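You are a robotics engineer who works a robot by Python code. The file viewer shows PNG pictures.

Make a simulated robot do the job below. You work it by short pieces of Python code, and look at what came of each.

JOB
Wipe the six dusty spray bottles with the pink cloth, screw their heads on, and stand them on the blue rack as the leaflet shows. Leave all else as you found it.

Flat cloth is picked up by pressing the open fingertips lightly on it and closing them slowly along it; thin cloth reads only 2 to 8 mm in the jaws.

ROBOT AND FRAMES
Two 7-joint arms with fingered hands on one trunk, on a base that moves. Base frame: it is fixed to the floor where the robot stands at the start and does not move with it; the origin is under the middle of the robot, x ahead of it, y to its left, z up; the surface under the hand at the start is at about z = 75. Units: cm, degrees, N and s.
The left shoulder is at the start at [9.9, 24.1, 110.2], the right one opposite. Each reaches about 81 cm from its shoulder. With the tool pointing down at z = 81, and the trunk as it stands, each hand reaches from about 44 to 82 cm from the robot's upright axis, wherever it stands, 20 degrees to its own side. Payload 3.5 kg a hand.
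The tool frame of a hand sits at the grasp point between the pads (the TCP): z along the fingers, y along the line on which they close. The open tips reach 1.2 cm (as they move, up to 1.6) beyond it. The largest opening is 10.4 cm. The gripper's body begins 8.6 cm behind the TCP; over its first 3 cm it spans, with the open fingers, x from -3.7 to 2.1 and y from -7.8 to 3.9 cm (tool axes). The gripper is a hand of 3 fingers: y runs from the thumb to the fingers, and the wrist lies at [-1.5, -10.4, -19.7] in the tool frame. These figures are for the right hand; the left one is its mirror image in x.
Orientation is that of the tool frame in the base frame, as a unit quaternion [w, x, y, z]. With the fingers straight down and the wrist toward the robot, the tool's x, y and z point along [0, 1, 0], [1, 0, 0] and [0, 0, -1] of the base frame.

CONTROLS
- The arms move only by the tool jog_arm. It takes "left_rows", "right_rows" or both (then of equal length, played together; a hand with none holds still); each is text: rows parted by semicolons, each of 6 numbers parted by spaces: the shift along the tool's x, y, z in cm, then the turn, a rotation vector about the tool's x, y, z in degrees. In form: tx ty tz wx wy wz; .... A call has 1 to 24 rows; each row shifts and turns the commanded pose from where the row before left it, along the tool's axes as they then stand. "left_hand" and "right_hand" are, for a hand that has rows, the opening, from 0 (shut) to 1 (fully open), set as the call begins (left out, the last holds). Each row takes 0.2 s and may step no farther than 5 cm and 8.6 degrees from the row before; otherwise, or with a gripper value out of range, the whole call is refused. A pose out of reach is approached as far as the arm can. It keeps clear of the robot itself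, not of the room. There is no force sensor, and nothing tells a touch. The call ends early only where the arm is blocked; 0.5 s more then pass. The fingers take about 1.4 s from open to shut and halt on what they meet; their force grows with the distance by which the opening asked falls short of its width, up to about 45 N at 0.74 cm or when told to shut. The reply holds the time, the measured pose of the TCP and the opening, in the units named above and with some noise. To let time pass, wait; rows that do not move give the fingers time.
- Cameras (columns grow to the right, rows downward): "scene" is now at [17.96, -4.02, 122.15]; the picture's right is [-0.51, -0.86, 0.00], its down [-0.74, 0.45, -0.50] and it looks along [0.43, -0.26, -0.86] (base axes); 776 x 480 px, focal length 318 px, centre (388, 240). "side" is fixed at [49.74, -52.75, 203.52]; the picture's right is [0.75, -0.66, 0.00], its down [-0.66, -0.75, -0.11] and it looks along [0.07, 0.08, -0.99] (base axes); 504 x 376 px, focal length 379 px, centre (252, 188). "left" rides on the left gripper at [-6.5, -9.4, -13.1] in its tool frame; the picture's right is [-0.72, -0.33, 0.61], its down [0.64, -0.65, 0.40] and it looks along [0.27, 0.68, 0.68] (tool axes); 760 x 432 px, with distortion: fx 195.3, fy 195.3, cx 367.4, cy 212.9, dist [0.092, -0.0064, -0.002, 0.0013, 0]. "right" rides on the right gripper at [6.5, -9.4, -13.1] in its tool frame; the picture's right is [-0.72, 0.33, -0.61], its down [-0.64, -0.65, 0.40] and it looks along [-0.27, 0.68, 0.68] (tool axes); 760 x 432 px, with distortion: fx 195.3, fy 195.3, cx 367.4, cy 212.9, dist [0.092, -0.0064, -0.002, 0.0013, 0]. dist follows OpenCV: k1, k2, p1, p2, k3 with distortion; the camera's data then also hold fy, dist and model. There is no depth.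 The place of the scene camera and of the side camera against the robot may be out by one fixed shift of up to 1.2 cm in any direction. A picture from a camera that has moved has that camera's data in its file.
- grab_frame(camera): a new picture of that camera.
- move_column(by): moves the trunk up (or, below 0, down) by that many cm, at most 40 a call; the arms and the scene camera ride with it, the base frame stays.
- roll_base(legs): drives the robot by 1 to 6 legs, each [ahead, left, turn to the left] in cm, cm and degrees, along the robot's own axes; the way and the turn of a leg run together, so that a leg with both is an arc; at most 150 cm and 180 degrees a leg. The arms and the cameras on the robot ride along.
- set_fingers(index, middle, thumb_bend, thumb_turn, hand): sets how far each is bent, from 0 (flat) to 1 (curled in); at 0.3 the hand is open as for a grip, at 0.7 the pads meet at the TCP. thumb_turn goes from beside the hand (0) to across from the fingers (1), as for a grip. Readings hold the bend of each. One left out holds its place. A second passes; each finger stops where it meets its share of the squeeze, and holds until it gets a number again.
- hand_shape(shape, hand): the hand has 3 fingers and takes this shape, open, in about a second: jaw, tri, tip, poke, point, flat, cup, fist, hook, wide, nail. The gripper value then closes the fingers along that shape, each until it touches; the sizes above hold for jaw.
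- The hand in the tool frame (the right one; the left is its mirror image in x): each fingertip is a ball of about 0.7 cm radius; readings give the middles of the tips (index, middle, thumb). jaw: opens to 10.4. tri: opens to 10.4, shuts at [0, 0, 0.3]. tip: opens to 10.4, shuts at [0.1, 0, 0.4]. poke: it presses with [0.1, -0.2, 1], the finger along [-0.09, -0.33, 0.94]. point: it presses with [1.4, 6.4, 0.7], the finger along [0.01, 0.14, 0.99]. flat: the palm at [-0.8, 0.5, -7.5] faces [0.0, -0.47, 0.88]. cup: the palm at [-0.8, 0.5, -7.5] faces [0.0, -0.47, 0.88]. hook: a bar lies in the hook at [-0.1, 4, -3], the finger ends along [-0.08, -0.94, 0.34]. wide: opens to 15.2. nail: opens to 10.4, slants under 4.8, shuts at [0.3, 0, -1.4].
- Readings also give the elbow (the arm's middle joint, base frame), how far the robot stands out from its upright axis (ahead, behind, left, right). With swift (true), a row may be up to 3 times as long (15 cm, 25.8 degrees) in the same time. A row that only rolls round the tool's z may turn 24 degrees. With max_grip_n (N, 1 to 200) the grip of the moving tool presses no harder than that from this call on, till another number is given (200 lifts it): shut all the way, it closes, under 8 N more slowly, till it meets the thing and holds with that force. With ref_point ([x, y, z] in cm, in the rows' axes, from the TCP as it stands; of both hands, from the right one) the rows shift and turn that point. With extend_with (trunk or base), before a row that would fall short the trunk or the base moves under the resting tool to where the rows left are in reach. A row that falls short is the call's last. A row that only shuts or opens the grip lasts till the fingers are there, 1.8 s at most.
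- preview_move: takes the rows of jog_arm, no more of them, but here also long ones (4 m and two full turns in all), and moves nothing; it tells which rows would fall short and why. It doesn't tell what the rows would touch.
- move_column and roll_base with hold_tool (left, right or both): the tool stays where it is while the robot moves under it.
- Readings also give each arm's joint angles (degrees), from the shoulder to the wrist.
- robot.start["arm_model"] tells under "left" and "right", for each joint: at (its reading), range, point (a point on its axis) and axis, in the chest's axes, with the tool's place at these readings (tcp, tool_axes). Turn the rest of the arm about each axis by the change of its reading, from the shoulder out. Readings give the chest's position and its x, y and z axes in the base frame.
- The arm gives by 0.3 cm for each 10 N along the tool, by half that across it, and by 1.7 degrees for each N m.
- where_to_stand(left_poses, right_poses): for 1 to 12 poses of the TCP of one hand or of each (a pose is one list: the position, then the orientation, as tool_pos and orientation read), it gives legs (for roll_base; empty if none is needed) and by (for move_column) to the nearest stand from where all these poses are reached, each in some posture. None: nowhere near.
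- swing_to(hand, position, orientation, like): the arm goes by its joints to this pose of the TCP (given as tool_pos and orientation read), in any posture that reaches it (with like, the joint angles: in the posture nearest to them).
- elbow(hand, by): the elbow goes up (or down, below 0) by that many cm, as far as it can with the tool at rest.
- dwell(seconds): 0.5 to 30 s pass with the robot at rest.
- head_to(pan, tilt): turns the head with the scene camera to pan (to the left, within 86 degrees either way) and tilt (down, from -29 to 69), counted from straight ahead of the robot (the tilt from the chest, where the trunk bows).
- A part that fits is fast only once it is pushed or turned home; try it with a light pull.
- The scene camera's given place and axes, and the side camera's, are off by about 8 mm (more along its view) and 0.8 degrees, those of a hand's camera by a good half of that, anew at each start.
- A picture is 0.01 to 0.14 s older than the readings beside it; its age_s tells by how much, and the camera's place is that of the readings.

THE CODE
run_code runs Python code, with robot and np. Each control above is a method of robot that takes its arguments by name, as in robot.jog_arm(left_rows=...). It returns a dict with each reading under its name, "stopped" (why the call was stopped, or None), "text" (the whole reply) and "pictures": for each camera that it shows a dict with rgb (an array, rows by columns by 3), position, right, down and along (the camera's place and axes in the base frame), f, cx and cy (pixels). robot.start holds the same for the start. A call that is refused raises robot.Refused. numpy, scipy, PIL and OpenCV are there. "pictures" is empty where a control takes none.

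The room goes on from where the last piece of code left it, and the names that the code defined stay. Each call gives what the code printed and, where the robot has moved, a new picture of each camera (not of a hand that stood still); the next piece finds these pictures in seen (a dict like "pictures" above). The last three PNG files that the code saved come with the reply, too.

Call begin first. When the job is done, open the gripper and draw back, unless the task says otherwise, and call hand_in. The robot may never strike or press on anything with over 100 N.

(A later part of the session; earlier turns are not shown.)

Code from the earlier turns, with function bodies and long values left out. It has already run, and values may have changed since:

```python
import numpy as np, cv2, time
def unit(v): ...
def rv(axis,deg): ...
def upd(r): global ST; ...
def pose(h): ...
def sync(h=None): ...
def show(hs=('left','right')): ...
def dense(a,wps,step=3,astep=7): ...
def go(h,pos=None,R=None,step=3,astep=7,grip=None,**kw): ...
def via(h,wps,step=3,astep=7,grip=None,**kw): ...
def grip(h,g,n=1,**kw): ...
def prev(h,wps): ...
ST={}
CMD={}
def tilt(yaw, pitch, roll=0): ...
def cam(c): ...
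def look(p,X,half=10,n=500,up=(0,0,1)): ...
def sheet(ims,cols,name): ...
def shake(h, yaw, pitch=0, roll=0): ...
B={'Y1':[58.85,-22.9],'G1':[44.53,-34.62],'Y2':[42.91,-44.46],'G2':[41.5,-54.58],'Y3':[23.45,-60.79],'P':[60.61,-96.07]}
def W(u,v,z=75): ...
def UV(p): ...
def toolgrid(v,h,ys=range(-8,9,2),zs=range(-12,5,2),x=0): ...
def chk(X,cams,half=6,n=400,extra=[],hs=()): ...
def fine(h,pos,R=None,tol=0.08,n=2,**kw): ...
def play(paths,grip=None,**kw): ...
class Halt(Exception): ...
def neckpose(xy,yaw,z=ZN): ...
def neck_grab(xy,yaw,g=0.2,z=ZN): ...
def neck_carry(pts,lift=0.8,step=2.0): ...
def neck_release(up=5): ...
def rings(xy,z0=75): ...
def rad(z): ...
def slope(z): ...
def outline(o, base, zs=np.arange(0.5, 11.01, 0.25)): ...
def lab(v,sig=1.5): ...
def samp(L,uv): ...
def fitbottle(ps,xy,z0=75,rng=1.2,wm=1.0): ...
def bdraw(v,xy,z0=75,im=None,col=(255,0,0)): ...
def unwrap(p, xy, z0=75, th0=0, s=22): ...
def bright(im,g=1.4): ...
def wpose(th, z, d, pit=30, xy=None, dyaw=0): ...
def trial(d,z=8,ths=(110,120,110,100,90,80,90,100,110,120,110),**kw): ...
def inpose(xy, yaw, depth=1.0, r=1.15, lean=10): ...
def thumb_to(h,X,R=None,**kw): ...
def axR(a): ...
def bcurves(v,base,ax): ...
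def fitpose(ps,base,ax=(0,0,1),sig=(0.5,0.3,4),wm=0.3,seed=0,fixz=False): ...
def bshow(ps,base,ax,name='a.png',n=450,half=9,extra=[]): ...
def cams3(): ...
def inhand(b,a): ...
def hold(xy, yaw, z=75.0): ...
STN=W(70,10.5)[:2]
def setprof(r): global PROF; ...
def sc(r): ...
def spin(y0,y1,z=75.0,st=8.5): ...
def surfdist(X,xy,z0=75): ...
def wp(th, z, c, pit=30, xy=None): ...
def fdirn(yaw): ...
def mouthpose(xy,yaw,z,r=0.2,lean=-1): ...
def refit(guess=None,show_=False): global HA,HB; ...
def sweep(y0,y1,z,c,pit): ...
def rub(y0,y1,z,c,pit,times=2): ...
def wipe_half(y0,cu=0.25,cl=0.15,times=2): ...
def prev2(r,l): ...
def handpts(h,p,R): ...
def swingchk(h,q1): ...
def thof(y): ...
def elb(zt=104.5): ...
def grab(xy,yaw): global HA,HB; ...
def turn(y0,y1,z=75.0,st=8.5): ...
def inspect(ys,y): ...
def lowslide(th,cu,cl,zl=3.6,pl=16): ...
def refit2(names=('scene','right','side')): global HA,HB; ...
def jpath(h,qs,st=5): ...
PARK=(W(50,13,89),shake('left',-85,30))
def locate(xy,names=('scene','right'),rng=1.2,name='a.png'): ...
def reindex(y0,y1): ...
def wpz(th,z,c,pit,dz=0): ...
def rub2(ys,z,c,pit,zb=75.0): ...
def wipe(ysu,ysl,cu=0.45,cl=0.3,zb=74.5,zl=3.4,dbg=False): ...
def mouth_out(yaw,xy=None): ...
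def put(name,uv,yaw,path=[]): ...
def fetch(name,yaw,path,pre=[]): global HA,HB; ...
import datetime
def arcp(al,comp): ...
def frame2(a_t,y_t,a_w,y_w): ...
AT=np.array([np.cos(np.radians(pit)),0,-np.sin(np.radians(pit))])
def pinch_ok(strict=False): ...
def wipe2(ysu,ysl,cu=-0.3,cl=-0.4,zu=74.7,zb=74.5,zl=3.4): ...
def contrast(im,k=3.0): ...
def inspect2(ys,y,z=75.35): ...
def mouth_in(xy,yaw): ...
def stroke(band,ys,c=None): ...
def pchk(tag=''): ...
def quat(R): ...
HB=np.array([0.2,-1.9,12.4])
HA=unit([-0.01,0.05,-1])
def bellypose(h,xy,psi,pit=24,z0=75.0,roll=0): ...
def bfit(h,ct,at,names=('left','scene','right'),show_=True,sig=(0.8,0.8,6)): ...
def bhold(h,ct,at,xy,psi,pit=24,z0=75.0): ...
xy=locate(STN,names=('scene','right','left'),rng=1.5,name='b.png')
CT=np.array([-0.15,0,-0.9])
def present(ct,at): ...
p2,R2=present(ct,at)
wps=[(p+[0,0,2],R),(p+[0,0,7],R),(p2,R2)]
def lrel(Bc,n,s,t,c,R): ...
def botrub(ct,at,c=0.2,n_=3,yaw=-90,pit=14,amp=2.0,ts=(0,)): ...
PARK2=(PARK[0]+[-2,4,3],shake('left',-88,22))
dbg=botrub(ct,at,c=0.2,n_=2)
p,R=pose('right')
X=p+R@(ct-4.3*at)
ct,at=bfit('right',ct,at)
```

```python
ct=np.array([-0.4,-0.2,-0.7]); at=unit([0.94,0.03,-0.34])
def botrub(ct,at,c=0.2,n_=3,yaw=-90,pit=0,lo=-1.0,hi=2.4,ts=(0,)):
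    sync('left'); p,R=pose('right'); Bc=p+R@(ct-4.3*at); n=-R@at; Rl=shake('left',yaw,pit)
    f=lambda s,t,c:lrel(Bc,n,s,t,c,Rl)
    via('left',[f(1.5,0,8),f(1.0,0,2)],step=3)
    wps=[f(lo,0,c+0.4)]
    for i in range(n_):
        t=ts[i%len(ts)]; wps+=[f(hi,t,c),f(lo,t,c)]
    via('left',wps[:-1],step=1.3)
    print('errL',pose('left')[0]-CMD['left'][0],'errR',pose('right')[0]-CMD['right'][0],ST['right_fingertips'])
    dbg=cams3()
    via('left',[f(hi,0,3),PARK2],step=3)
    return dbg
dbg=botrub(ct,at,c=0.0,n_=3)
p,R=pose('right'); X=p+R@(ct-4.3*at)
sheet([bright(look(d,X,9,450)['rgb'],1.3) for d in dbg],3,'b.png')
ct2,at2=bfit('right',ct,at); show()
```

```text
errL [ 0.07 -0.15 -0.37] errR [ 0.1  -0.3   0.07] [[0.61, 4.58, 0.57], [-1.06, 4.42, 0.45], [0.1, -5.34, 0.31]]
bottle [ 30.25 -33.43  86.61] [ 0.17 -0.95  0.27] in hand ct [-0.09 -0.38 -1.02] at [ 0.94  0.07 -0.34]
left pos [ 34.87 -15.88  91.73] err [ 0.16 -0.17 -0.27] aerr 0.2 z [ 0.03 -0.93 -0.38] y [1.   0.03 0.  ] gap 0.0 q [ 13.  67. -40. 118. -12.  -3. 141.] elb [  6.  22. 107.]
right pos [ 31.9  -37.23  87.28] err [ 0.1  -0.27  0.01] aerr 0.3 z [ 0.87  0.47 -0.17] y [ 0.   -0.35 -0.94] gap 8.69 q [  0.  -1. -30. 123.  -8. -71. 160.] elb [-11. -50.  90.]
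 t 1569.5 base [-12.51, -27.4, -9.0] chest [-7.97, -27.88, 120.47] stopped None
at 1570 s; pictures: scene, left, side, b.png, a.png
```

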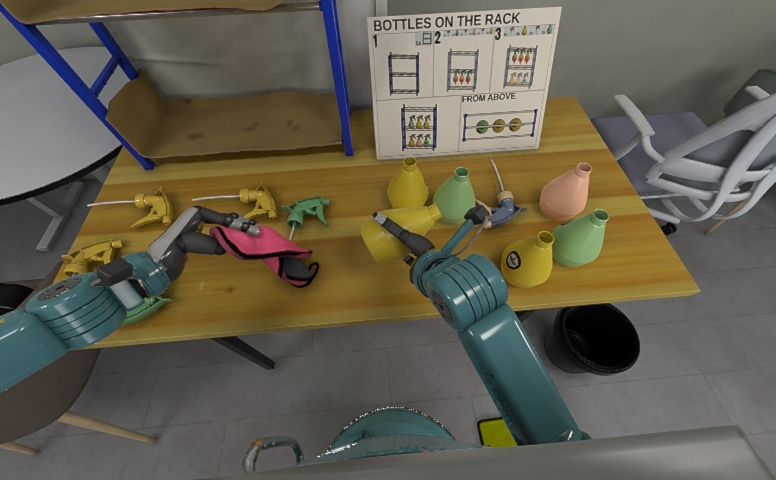

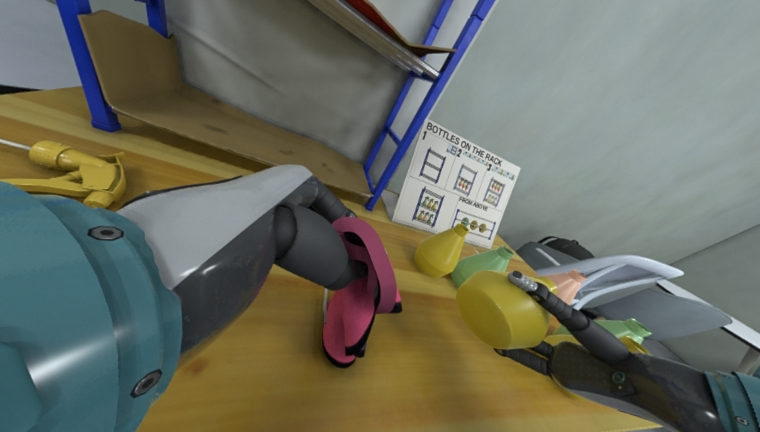

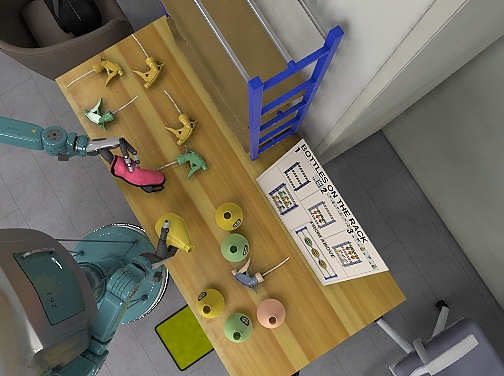

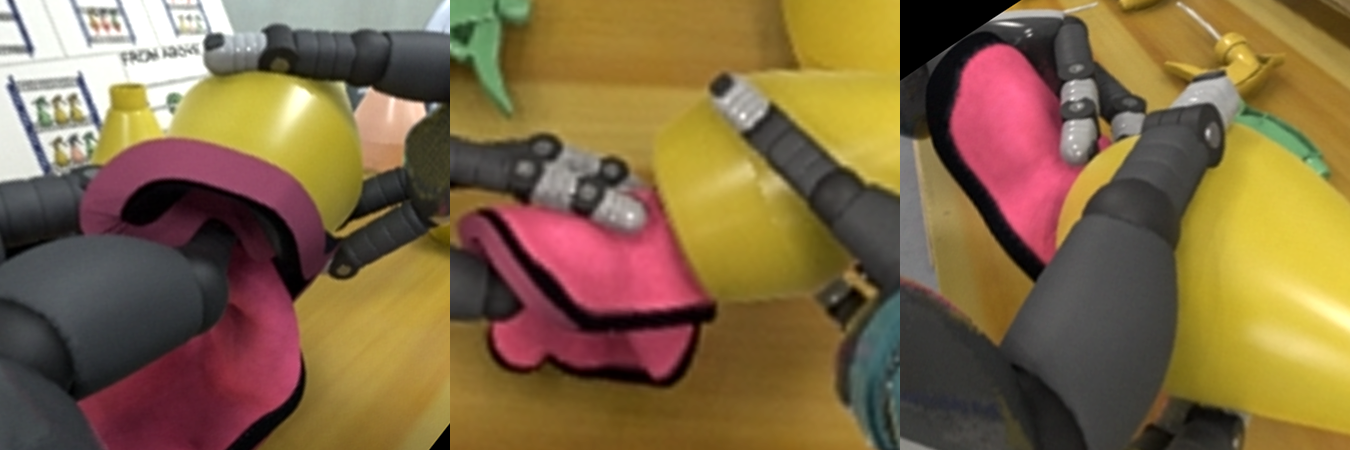

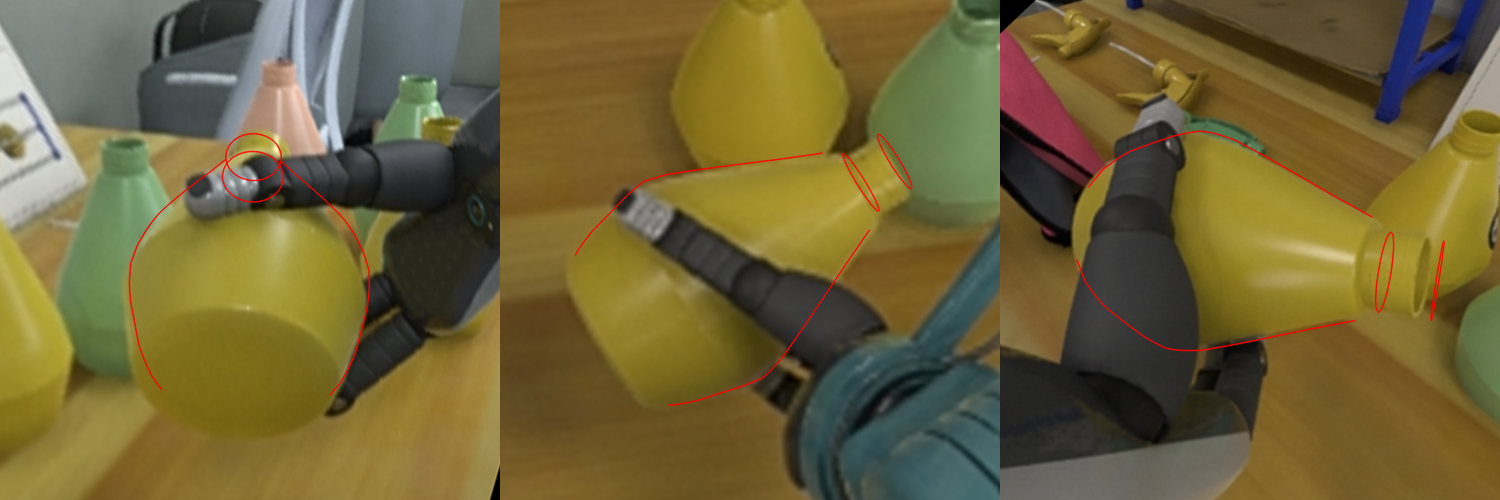

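```python
CT=np.array([-0.15,0,-0.55])
def setdown(ct,at,xy=STN,psi=55):
    sync('right'); p,R=bhold('right',ct,at,xy,psi)
    via('right',[(p+[0,0,7],R),(p+[0,0,1.2],R)],step=2.5,astep=7.5)
    ct,at=bfit('right',ct,at,show_=False)
    p,R=bhold('right',ct,at,xy,psi); go('right',p+[0,0,0.0],R,step=0.6)
    grip('right',0.85)
def to_mouth(yaw=0,xy=STN):
    p,R=CMD['right']
    via('right',[(p-3*R[:,2]+[0,0,1],R),(p-7*R[:,2]+[0,0,8],R),(np.array([xy[0]-2,xy[1]-4,94.]),tilt(35,20))],step=3,astep=8.3)
    upd(robot.hand_shape(shape='jaw',hand='right'))
    via('right',[mouthpose(xy,yaw,91.5)],grip=0.085,astep=8.3); elb()
    x=locate(xy,names=('scene','right','left'),rng=1.5,name='b.png')
    if np.linalg.norm(x-xy[:2])>1.2: raise Halt('moved')
    global HB,HA
    mouth_in(x,yaw); HB=np.array([0.1,-1.8,12.4]); HA=unit([-0.01,0.04,-1]); return x
setdown(ct,at); to_mouth(10)
put('Y1',(61,32),10,[hold(W(64,15),10,77),hold(W(63,22),10,80),hold(W(61,32),10,80)])
go('right',CMD['right'][0]+[0,0,2.5])
B['Y1']=list(locate(B['Y1'],name='a.png',rng=1.5)); show()
```

```text
bottle [ 31.01 -38.62  76.21] [-0.06 -0.04  1.  ] in hand ct [-0.19 -0.36 -0.49] at [ 0.91  0.01 -0.41]
elbow 110.04 -> 104.48 [ 61.  27. -68. 118.  32. -88.  57.]
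located [ 30.93 -38.96] [69.91 10.27] moved [-0.21  0.12] views [array([-0.16, -0.1 ]), array([-0.04, -0.01]), array([0.02, 0.32])]
in: thumb [ 0.06 -0.06 -1.2 ] gap 0.39 [[0.61, 0.35, 0.14], [-1.24, 0.56, 0.27], [0.03, -0.8, 0.23]]
located [ 54.92 -33.46] [60.76 33.12] moved [1.14 0.06] views [array([-0.1 , -0.01]), array([0.17, 0.02])]
left pos [ 34.88 -15.87  91.72] err [ 0.17 -0.16 -0.28] aerr 0.4 z [ 0.04 -0.93 -0.37] y [1.   0.04 0.  ] gap 0.0 q [ 13.  67. -40. 118. -11.  -3. 141.] elb [  5.  22. 107.]
right pos [ 55.19 -33.24  92.43] err [ 0.03  0.05 -0.3 ] aerr 0.1 z [-0.02 -0.   -1.  ] y [ 0.98  0.17 -0.02] gap 1.1 q [ 81. -17. -48.  22.  32. -56.  16.] elb [ 20. -46. 114.]
 t 1598.6 base [-12.51, -27.39, -9.0] chest [-7.87, -27.96, 120.42] stopped None
at 1599 s; pictures: scene, right, side, b.png, a.png
```

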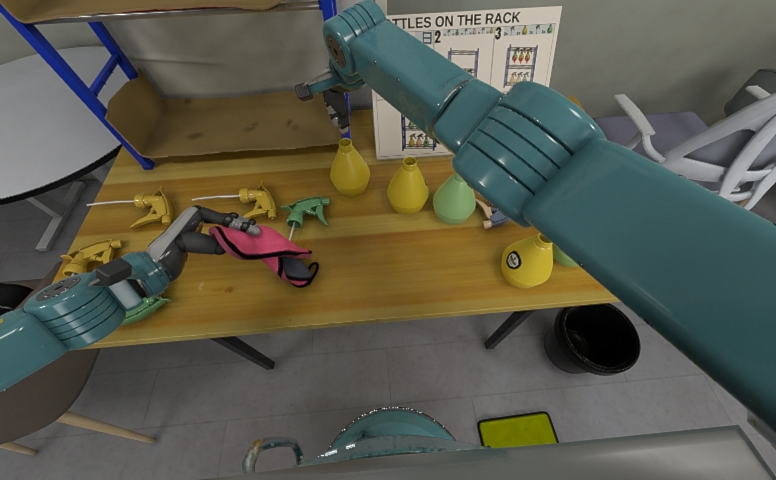

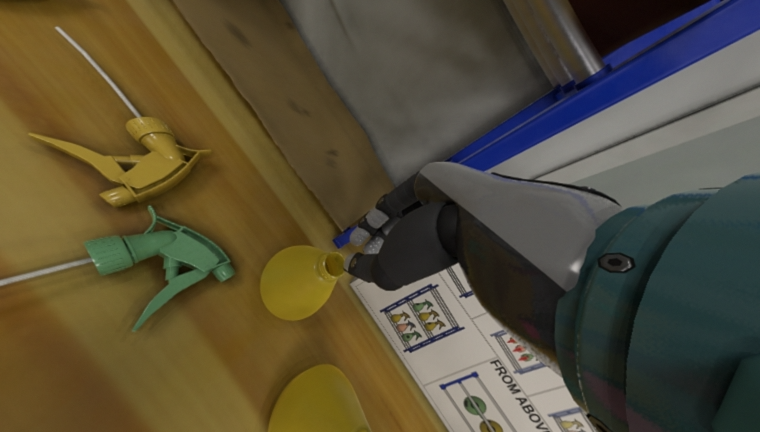

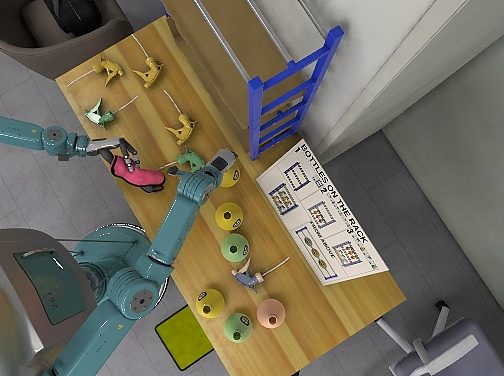

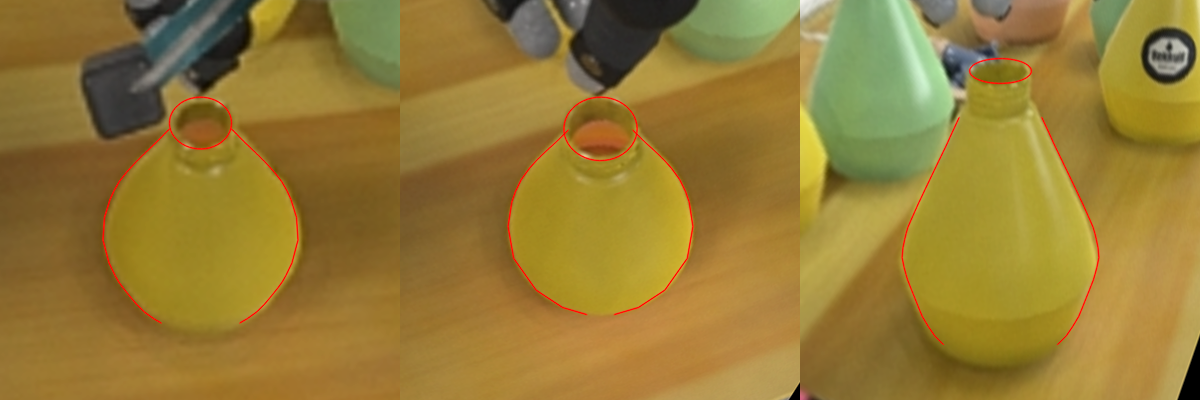

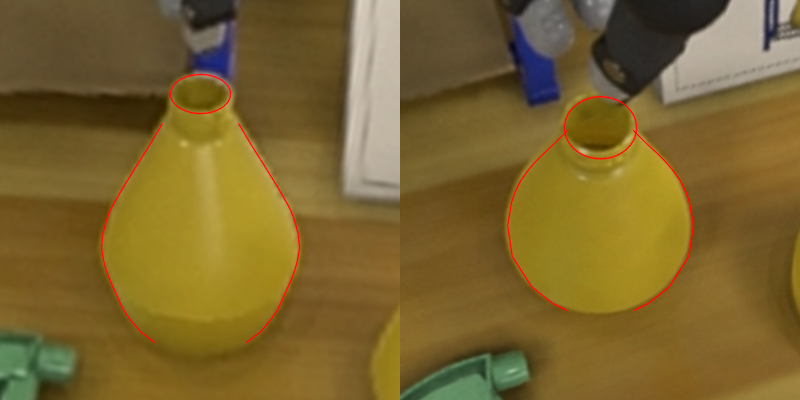

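```python
def fetch2(name,yaw,path,pre=[]):
    global HB,HA
    sync('right')
    via('right',pre+[mouthpose(B[name],yaw,92.3),mouthpose(B[name],yaw,91)],step=3.5,astep=8.3)
    xy=locate(B[name],name='b.png')
    if np.linalg.norm(xy-np.array(B[name]))>0.9: raise Halt('moved')
    mouth_in(xy,yaw); HB=np.array([0.2,-2.0,12.45]); HA=unit([-0.01,0.05,-1])
    z0=path[0][3] if path else 76
    via('right',[hold(xy,yaw,75.9),hold(xy,yaw,z0)]+[hold(W(u,v),y,z) for u,v,y,z in path]+[hold(STN,25,76.2),hold(STN,25,75.3)],step=2.8,astep=8)
    elb(); refit(); go('right',*hold(STN,25,75.0)); mouth_out(25)
def to_belly(xy=STN,psi=55):
    via('right',[mouthpose(xy,30,93)])
    x=locate(xy,names=('scene','right','left'),rng=2,name='b.png')
    if np.linalg.norm(x-xy[:2])>1.7: raise Halt('moved')
    p,R=bellypose('right',x,psi)
    upd(robot.hand_shape(shape='wide',hand='right'))
    via('right',[(np.array([x[0]-4,x[1]-6,95.]),tilt(40,25)),(p-8*R[:,2]+[0,0,7],R),(p-5*R[:,2]+[0,0,0.5],R)],grip=0.82,astep=8.3)
    fine('right',p,R,step=1.7,tol=0.15,n=1)
    grip('right',0.70); grip('right',0.0,max_grip_n=12); print('belly',ST['right_finger_gap'],ST['right_fingertips'])
    if not 8<ST['right_finger_gap']<10.2: raise Halt('belly grip')
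    go('right',p+[0,0,1.5],R,step=0.6)
    if not 8<ST['right_finger_gap']<10: raise Halt('belly grip')
    return bfit('right',CT,AT,show_=False)
def bottom(ct,at):
    p,R=CMD['right']; via('right',[(p+[0,0,5],R),present(ct,at)],step=2.5,astep=7.5)
    ct,at=bfit('right',ct,at,show_=False)
    p,R=pose('right'); X=p+R@(ct-4.3*at); i0=look(cam('left'),X,7,400)['rgb']
    botrub(ct,at,c=0.0,n_=3)
    i1=look(cam('left'),X,7,400)['rgb']; i2=look(cam('right'),X+R@at*5,8,400)['rgb']
    sheet([bright(i,1.3) for i in (i0,i1,i2)],3,'a.png'); return ct,at
fetch2('Y2',10,[(72,18,15,76.2)])
ct,at=to_belly(); ct,at=bottom(ct,at); show()
```

```text
located [ 46.4  -44.99] [73.48 26.49] moved [-0.06 -0.15] views [array([ 0.02, -0.01]), array([-0.01, -0.01])]
in: thumb [ 0.17  0.2  -1.39] gap 0.12 [[0.61, 0.6, 0.27], [-1.1, 0.47, 0.37], [0.08, -0.86, 0.22]]
bottle [ 31.31 -38.89  75.05] [0.01 0.01 1.  ] in hand [ 0.24 -2.12 12.4 ] [-0.01  0.06 -1.  ]
located [ 32.14 -38.35] [69.12 11.38] moved [1.   0.73] views [array([-0.1 , -0.01]), array([ 0.02, -0.04]), array([-0.04,  0.5 ])]
belly 8.42 [[0.54, 4.77, 0.35], [-1.05, 4.82, 0.41], [0.03, -5.17, 0.25]]
bottle [ 31.88 -38.21  76.24] [ 0.01 -0.    1.  ] in hand ct [-0.38 -0.25 -0.62] at [ 0.91  0.01 -0.41]
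bottle [ 30.51 -33.18  85.43] [ 0.15 -0.93  0.33] in hand ct [-0.13  0.19 -0.72] at [ 0.93  0.02 -0.36]
errL [-0.28  0.2  -0.09] errR [-0.03  0.06 -0.05] [[0.7, 4.62, 0.4], [-0.98, 4.72, 0.4], [0.12, -4.93, 0.32]]
left pos [ 34.41 -15.66  92.36] err [-0.3   0.05  0.36] aerr 0.7 z [ 0.03 -0.92 -0.38] y [ 1.    0.04 -0.01] gap 0.0 q [ 12.  69. -39. 120.  -7.  -4. 138.] elb [  5.  22. 108.]
right pos [ 31.7  -36.77  87.07] err [-0.02  0.34 -0.21] aerr 0.2 z [ 0.87  0.46 -0.17] y [-0.   -0.35 -0.94] gap 8.34 q [  0.  -1. -31. 122. -10. -71. 160.] elb [-11. -50.  90.]
 t 1634.5 base [-12.51, -27.4, -9.0] chest [-7.89, -27.95, 120.33] stopped None
at 1635 s; pictures: scene, right, left, side, b.png, a.png
```

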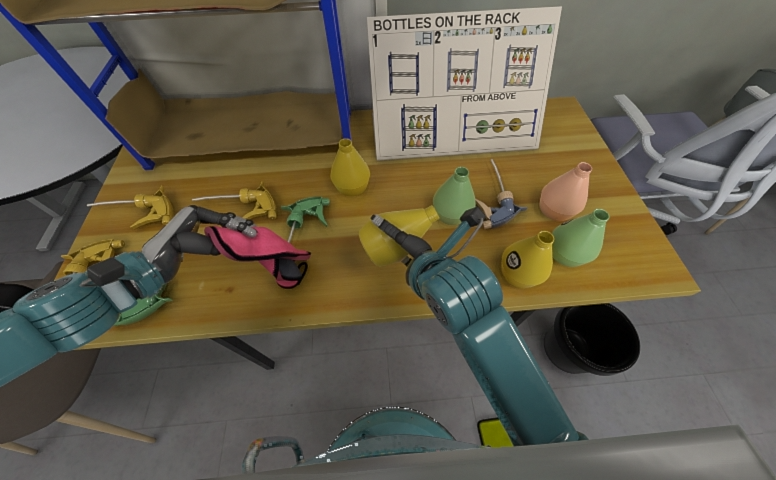

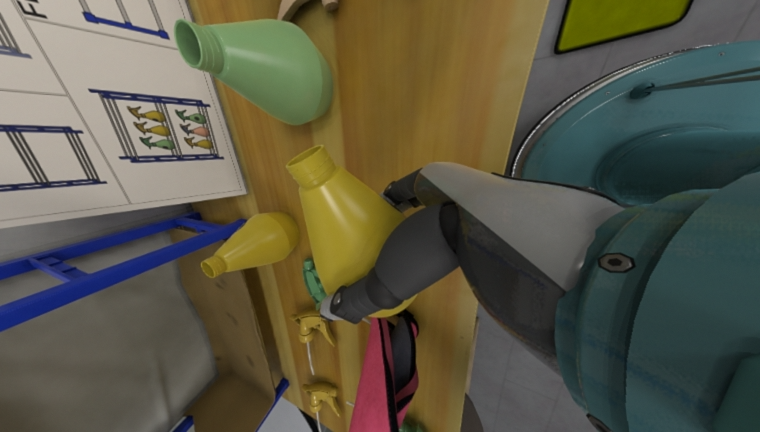

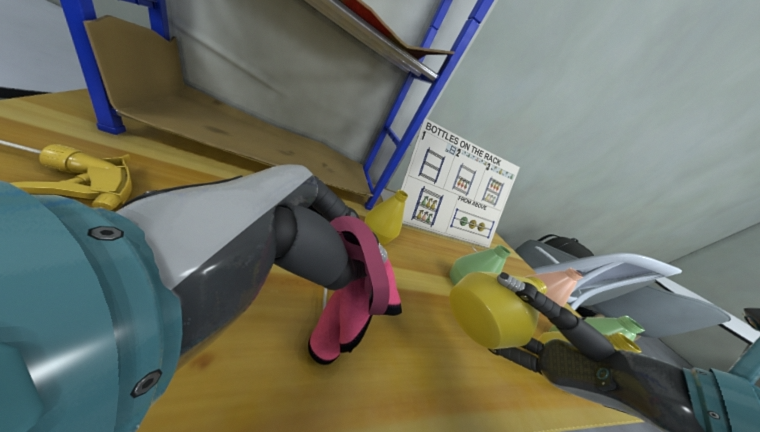

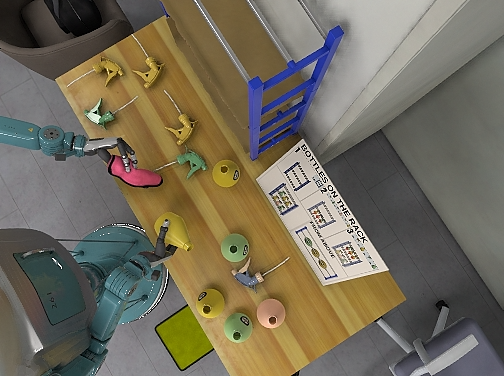

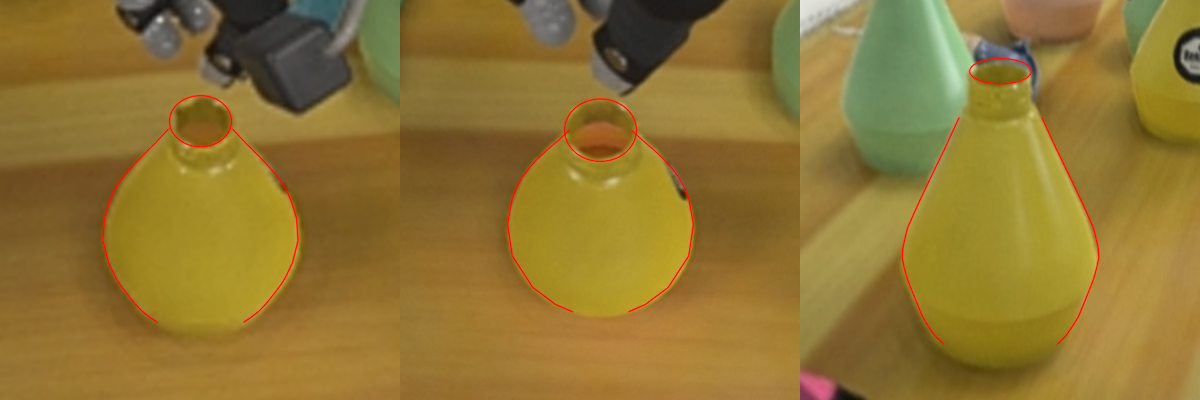

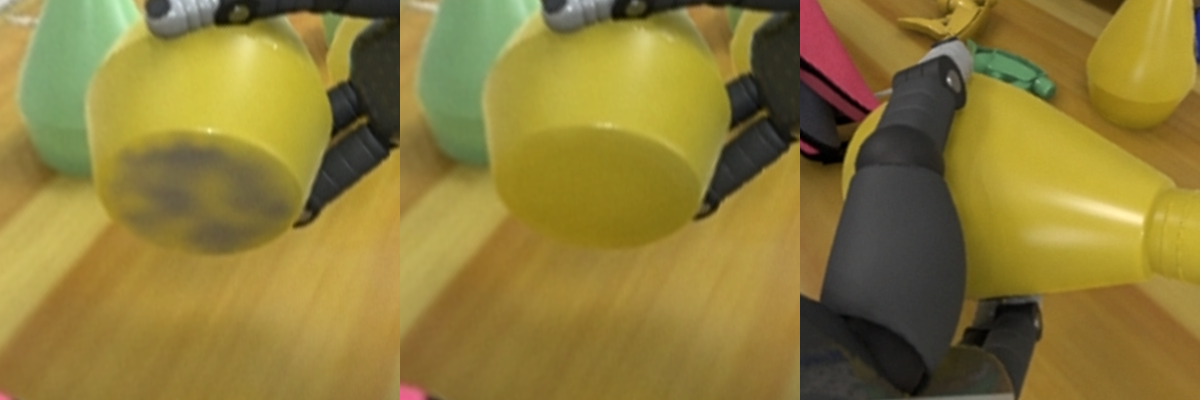

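```python
setdown(ct,at); to_mouth(10)
put('Y2',(72,26.5),10,[hold(W(71,18),10,76.2)])
go('right',CMD['right'][0]+[0,0,2.5])
B['Y2']=list(locate(B['Y2'],name='b.png',rng=1.8))
fetch2('G2',20,[(82,14,20,76.2)])
ct,at=to_belly(); ct,at=bottom(ct,at); show()
```

```text
bottle [ 31.22 -39.03  76.23] [-0.04 -0.02  1.  ] in hand ct [-0.23 -0.23 -0.76] at [ 0.92  0.   -0.4 ]
elbow 110.66 -> 105.21 [ 64.  27. -69. 117.  33. -87.  58.]
located [ 31.41 -39.35] [70.22 10.81] moved [ 0.27 -0.27] views [array([-0.13, -0.07]), array([-0.04, -0.01]), array([0.05, 0.14])]
in: thumb [-0.15  0.   -1.37] gap 0.2 [[0.61, 0.31, 0.21], [-1.1, 0.48, 0.29], [0.02, -0.71, 0.12]]
located [ 47.27 -43.23] [71.61 27.08] moved [0.63 0.3 ] views [array([-0.13,  0.02]), array([ 0.02, -0.01])]
located [ 41.09 -53.83] [83.03 22.61] moved [-0.24  0.12] views [array([ 0.08, -0.01]), array([-0.04, -0.01])]
in: thumb [ 0.43  0.11 -1.21] gap 0.1 [[0.63, 0.29, 0.27], [-1.16, 0.49, 0.19], [-0.05, -0.8, 0.2]]
bottle [ 31.19 -39.05  75.66] [-0.01 -0.01  1.  ] in hand [ 0.25 -1.8  12.51] [-0.01  0.03 -1.  ]
located [ 32.17 -39.28] [70.04 11.55] moved [ 1.03 -0.2 ] views [array([-0.25,  0.02]), array([ 0.02, -0.07]), array([0.02, 0.32])]
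belly 9.33 [[0.56, 5.57, 0.49], [-1.09, 4.76, 0.36], [0.02, -5.64, 0.25]]
bottle [ 32.06 -39.26  76.49] [0.   0.01 1.  ] in hand ct [-0.36  0.12 -0.05] at [ 0.91 -0.   -0.41]
bottle [ 30.29 -33.38  86.44] [ 0.14 -0.93  0.34] in hand ct [-0.    0.22 -0.32] at [ 0.93  0.   -0.37]
errL [ 0.    0.15 -0.42] errR [-0.04 -0.07  0.42] [[0.53, 5.0, 0.39], [-1.15, 4.71, 0.42], [0.12, -5.14, 0.33]]
left pos [ 34.51 -15.51  92.14] err [-0.2   0.2   0.14] aerr 0.2 z [ 0.03 -0.93 -0.37] y [ 1.    0.03 -0.  ] gap 0.0 q [ 12.  68. -39. 118.  -5.  -2. 136.] elb [  5.  22. 107.]
right pos [ 31.2  -37.21  87.99] err [-0.02  0.02  0.28] aerr 0.3 z [ 0.87  0.46 -0.18] y [-0.   -0.35 -0.94] gap 9.11 q [ -1.  -1. -30. 125.  -9. -73. 159.] elb [-11. -50.  90.]
 t 1694.2 base [-12.51, -27.4, -9.0] chest [-7.93, -27.86, 120.45] stopped None
at 1694 s; pictures: scene, right, left, side, b.png, a.png
```

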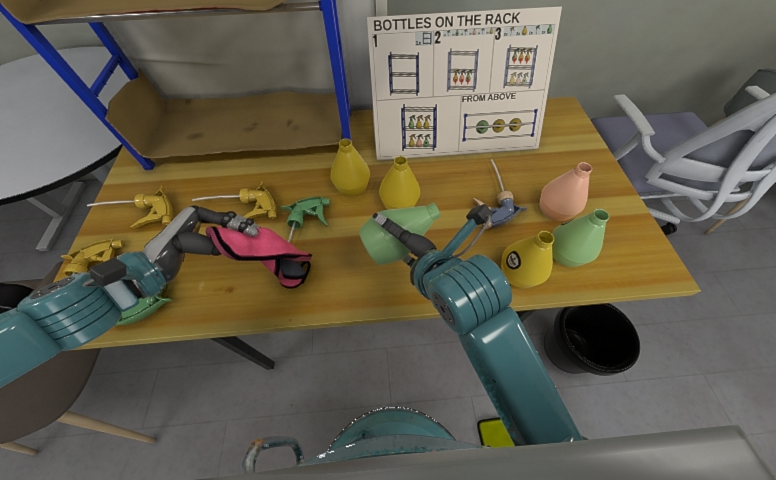

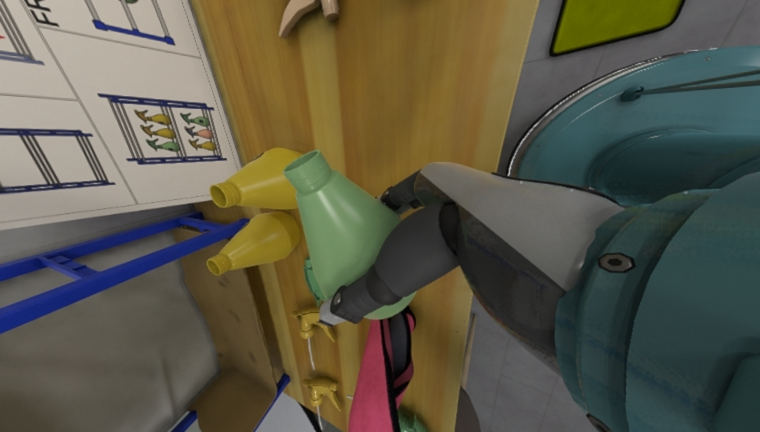

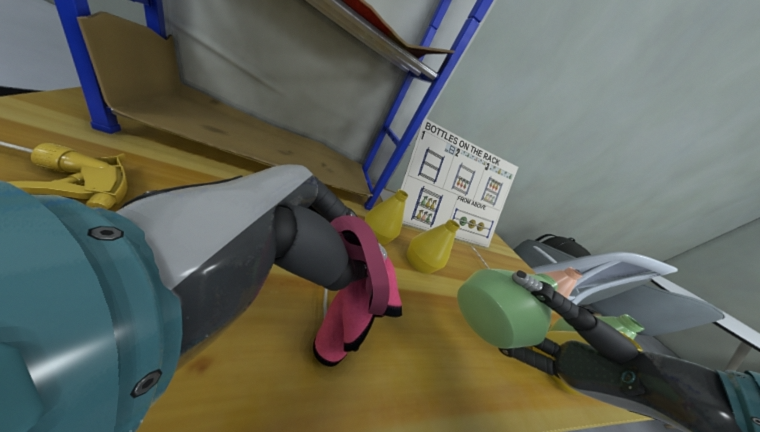

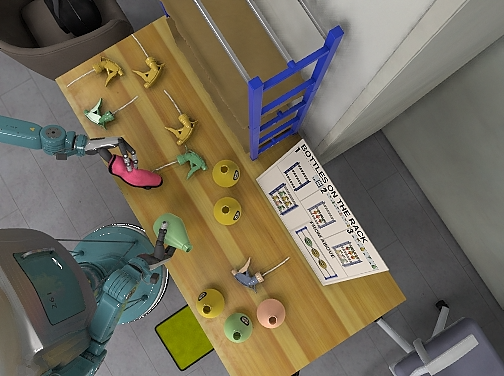

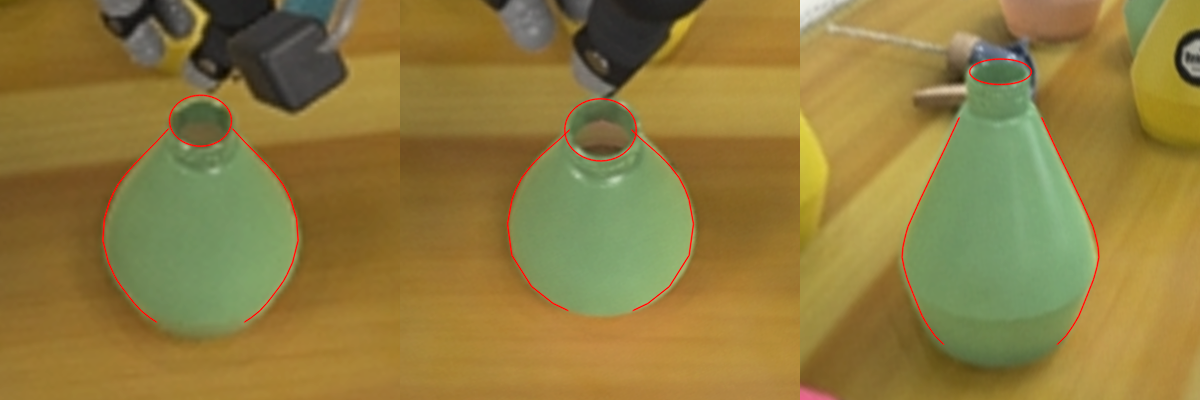

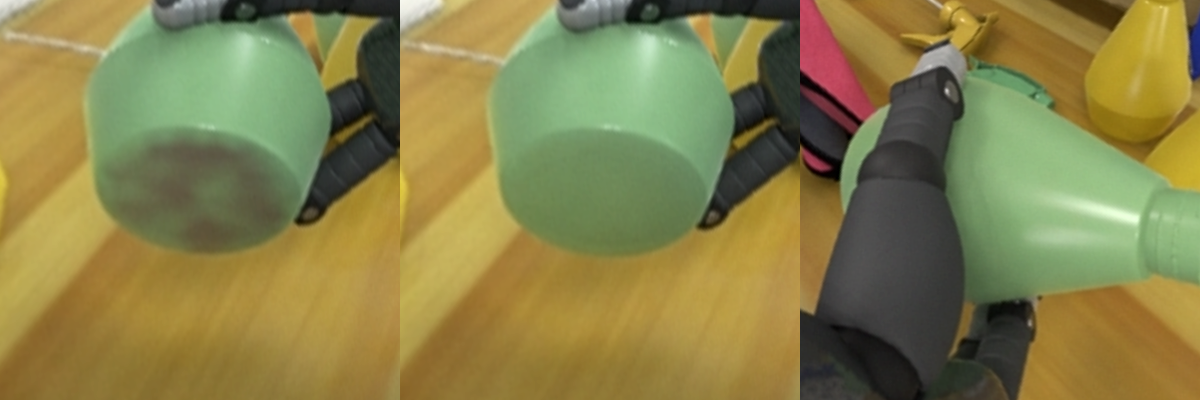

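```python
def fetch2(name,yaw,path,pre=[]):
    global HB,HA
    sync('right')
    via('right',pre+[mouthpose(B[name],yaw,92.3),mouthpose(B[name],yaw,91)],step=3.5,astep=8.3)
    xy=locate(B[name],name='b.png')
    if np.linalg.norm(xy-np.array(B[name]))>0.9: raise Halt('moved')
    mouth_in(xy,yaw); HB=np.array([0.2,-2.0,12.45]); HA=unit([-0.01,0.05,-1]); sync('right')
    z0=path[0][3] if path else 76
    via('right',[hold(xy,yaw,75.9),hold(xy,yaw,z0)]+[hold(W(u,v),y,z) for u,v,y,z in path]+[hold(STN,25,76.2),hold(STN,25,75.4)],step=2.8,astep=8)
    elb(); refit(); sync('right'); go('right',*hold(STN,25,74.95)); mouth_out(25)
def put2(name,uv,yaw,path=[]):
    G=W(*uv)[:2]; sync('right'); p,R=CMD['right']
    via('right',[(p+[0,0,0.9],R)]+path+[hold(G,yaw,76.0),hold(G,yaw,75.4)],step=2.8,astep=8)
    sync('right'); go('right',*hold(G,yaw,74.95))
    mouth_out(yaw); go('right',CMD['right'][0]+[0,0,2.5]); B[name]=list(locate(G,name='b.png',rng=1.8))
setdown(ct,at); to_mouth(15)
put2('G2',(82.5,23.5),20,[hold(W(82,14),20,76.2)])
fetch2('Y3',40,[(82,8.5,30,76.0)])
ct,at=to_belly(); ct,at=bottom(ct,at); show()
```

```text
bottle [ 30.78 -38.91  75.76] [-0.03 -0.03  1.  ] in hand ct [-0.24 -0.34 -0.24] at [ 0.91 -0.01 -0.41]
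elbow 110.57 -> 105.02 [ 62.  28. -68. 117.  35. -85.  52.]
located [ 31.11 -39.35] [70.27 10.51] moved [-0.03 -0.27] views [array([-0.1 , -0.16]), array([ 0.17, -0.04]), array([-0.04,  0.29])]
in: thumb [ 0.26 -0.03 -1.21] gap 0.12 [[0.19, 0.2, 0.36], [-1.07, 0.42, 0.25], [-0.24, -0.91, 0.18]]
located [ 42.71 -53.38] [82.34 24.14] moved [0.66 0.06] views [array([-0.07,  0.08]), array([ 0.08, -0.04])]
located [ 23.63 -62.14] [93.95  6.64] moved [0.   0.03] views [array([0.02, 0.08]), array([-0.07, -0.04])]
in: thumb [ 0.17 -0.16 -1.16] gap 0.35 [[0.58, 0.37, 0.28], [-1.08, 0.52, 0.32], [-0.01, -0.75, 0.26]]
bottle [ 31.05 -39.05  75.35] [-0.    0.01  1.  ] in hand [ 0.16 -2.15 12.32] [ 0.    0.06 -1.  ]
located [ 31.03 -39.16] [70.1 10.4] moved [-0.11 -0.08] views [array([-0.01, -0.07]), array([ 0.05, -0.04]), array([-0.04,  0.38])]
belly 9.15 [[0.57, 5.38, 0.28], [-1.08, 4.91, 0.35], [0.0, -5.49, 0.25]]
bottle [ 30.81 -38.8   76.46] [0.02 0.01 1.  ] in hand ct [-0.29 -0.27 -0.17] at [ 0.92  0.01 -0.39]
bottle [ 30.09 -32.98  86.03] [ 0.13 -0.93  0.34] in hand ct [-0.39 -0.16 -0.25] at [ 0.93  0.   -0.37]
errL [ 0.32 -0.31 -0.77] errR [-0.08 -0.2   0.13] [[0.56, 5.02, 0.57], [-1.0, 4.75, 0.35], [0.1, -5.12, 0.43]]
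left pos [ 34.99 -15.74  91.85] err [ 0.28 -0.03 -0.15] aerr 0.4 z [ 0.04 -0.93 -0.38] y [1.   0.04 0.  ] gap 0.0 q [ 14.  67. -40. 118.  -2.  -3. 132.] elb [  6.  22. 107.]
right pos [ 31.24 -37.14  87.44] err [-0.05  0.11  0.13] aerr 0.3 z [ 0.87  0.46 -0.18] y [-0.   -0.35 -0.94] gap 9.13 q [ -2.  -2. -29. 124. -10. -72. 157.] elb [-12. -49.  90.]
 t 1759.2 base [-12.51, -27.39, -9.0] chest [-7.99, -27.89, 120.43] stopped None
at 1759 s; pictures: scene, right, left, side, b.png, a.png
```

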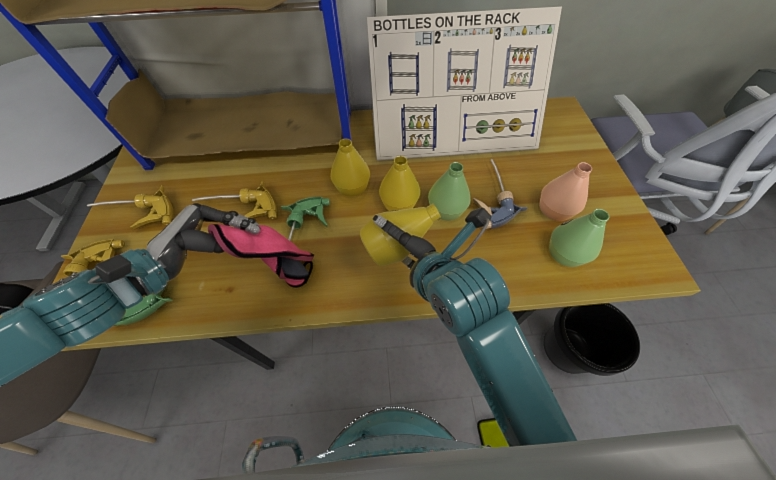

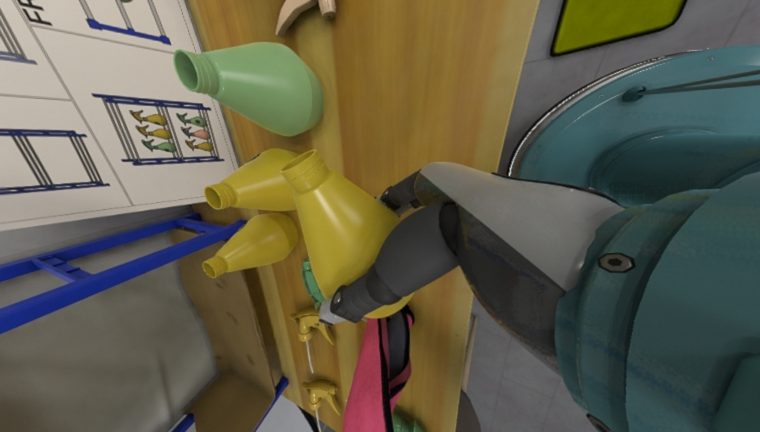

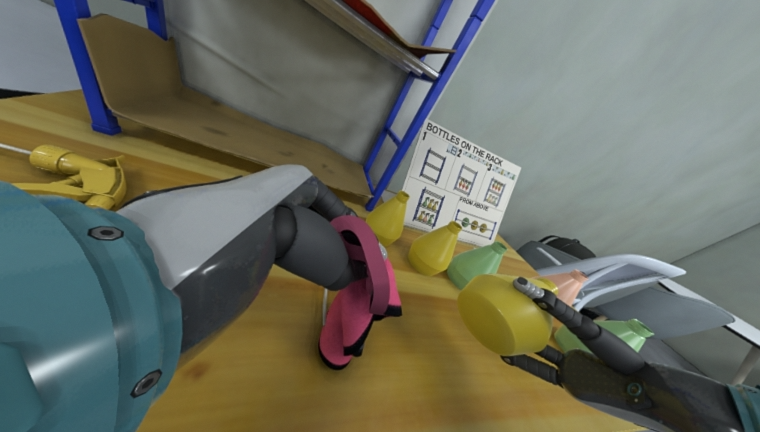

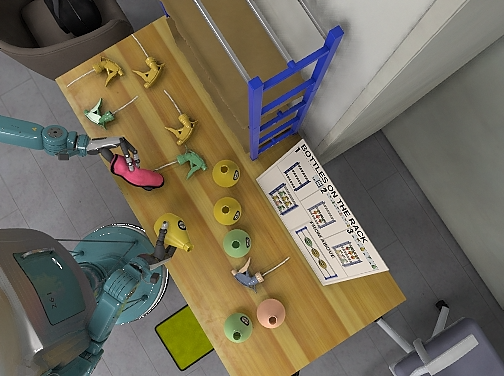

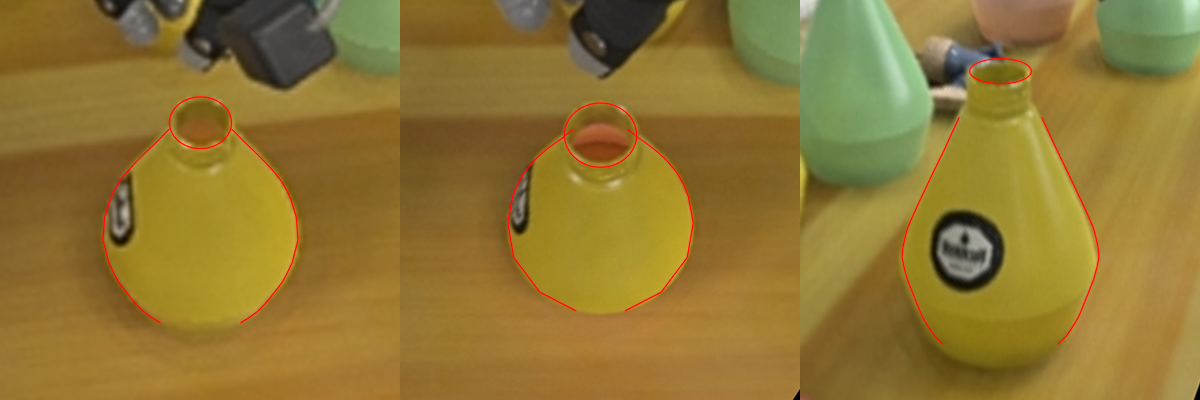

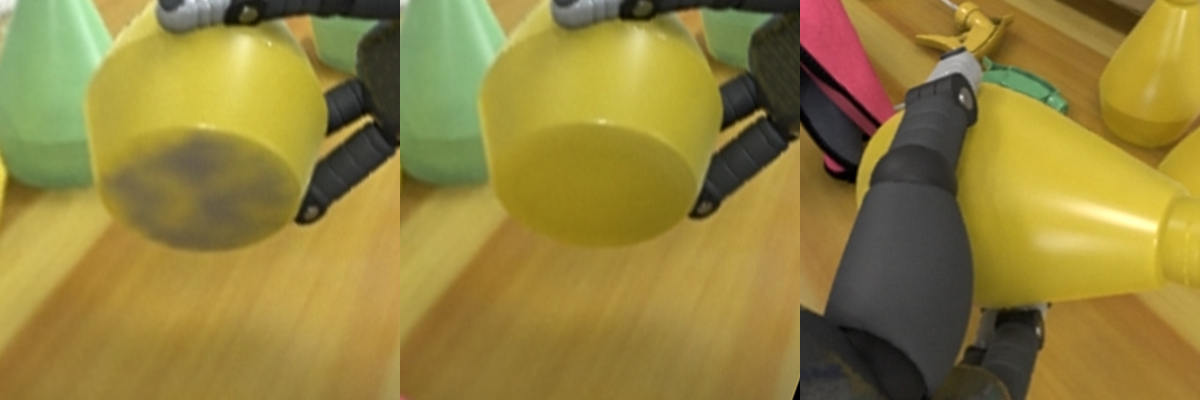

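```python
setdown(ct,at)
p,R=CMD['right']
via('right',[(p-3*R[:,2]+[0,0,1],R),(p-7*R[:,2]+[0,0,8],R),(np.array([STN[0]-2,STN[1]-4,94.]),tilt(60,15))],step=3,astep=8.3)
upd(robot.hand_shape(shape='jaw',hand='right'))
via('right',[mouthpose(STN,90,92.5),mouthpose(STN,150,91.5)],grip=0.085,astep=8.3)
x=locate(STN,names=('scene','right','left'),rng=1.5,name='b.png')
grab(x,150)
y=inspect([150,80,10],150); elb(); refit()
put2('Y3',(94,6.5),40,[hold(W(82,8.5),25,76.0)])
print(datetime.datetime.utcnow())
```

```text
bottle [ 31.14 -38.95  76.31] [-0.01 -0.02  1.  ] in hand ct [-0.28 -0.28 -0.18] at [ 0.92  0.   -0.39]
located [ 31.17 -39.08] [70.   10.53] moved [0.03 0.  ] views [array([-0.19, -0.07]), array([0.11, 0.05]), array([-0.07,  0.14])]
in: thumb [-0.29  0.15 -1.19] gap 0.28 [[0.54, 0.38, 0.37], [-1.12, 0.58, 0.37], [0.03, -0.8, 0.22]]
bottle [ 30.89 -38.76  74.89] [ 0.   -0.02  1.  ] in hand [-0.12 -1.02 12.5 ] [ 0.01 -0.02 -1.  ]
NOTE ['right hand out of reach, approached as far as the arm can: row 7 (row 7: joint 5, 7 at its end (1 is at the shoulder); short by 0.1 cm and 4.0 degrees)']
STOPPED None
Traceback (most recent call last):
  File "code145", line 8, in <module>
    y=inspect([150,80,10],150); elb(); refit()
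  File "code62", line 8, in inspect
    if y1!=y: play({'right':turn(y,y1,75.05)}); y=y1
              ~~~~^^^^^^^^^^^^^^^^^^^^^^^^^^^^
  File "code35", line 18, in play
    raise Halt('move ended short')
Halt: move ended short
at 1788 s; pictures: scene, right, side, b.png
```

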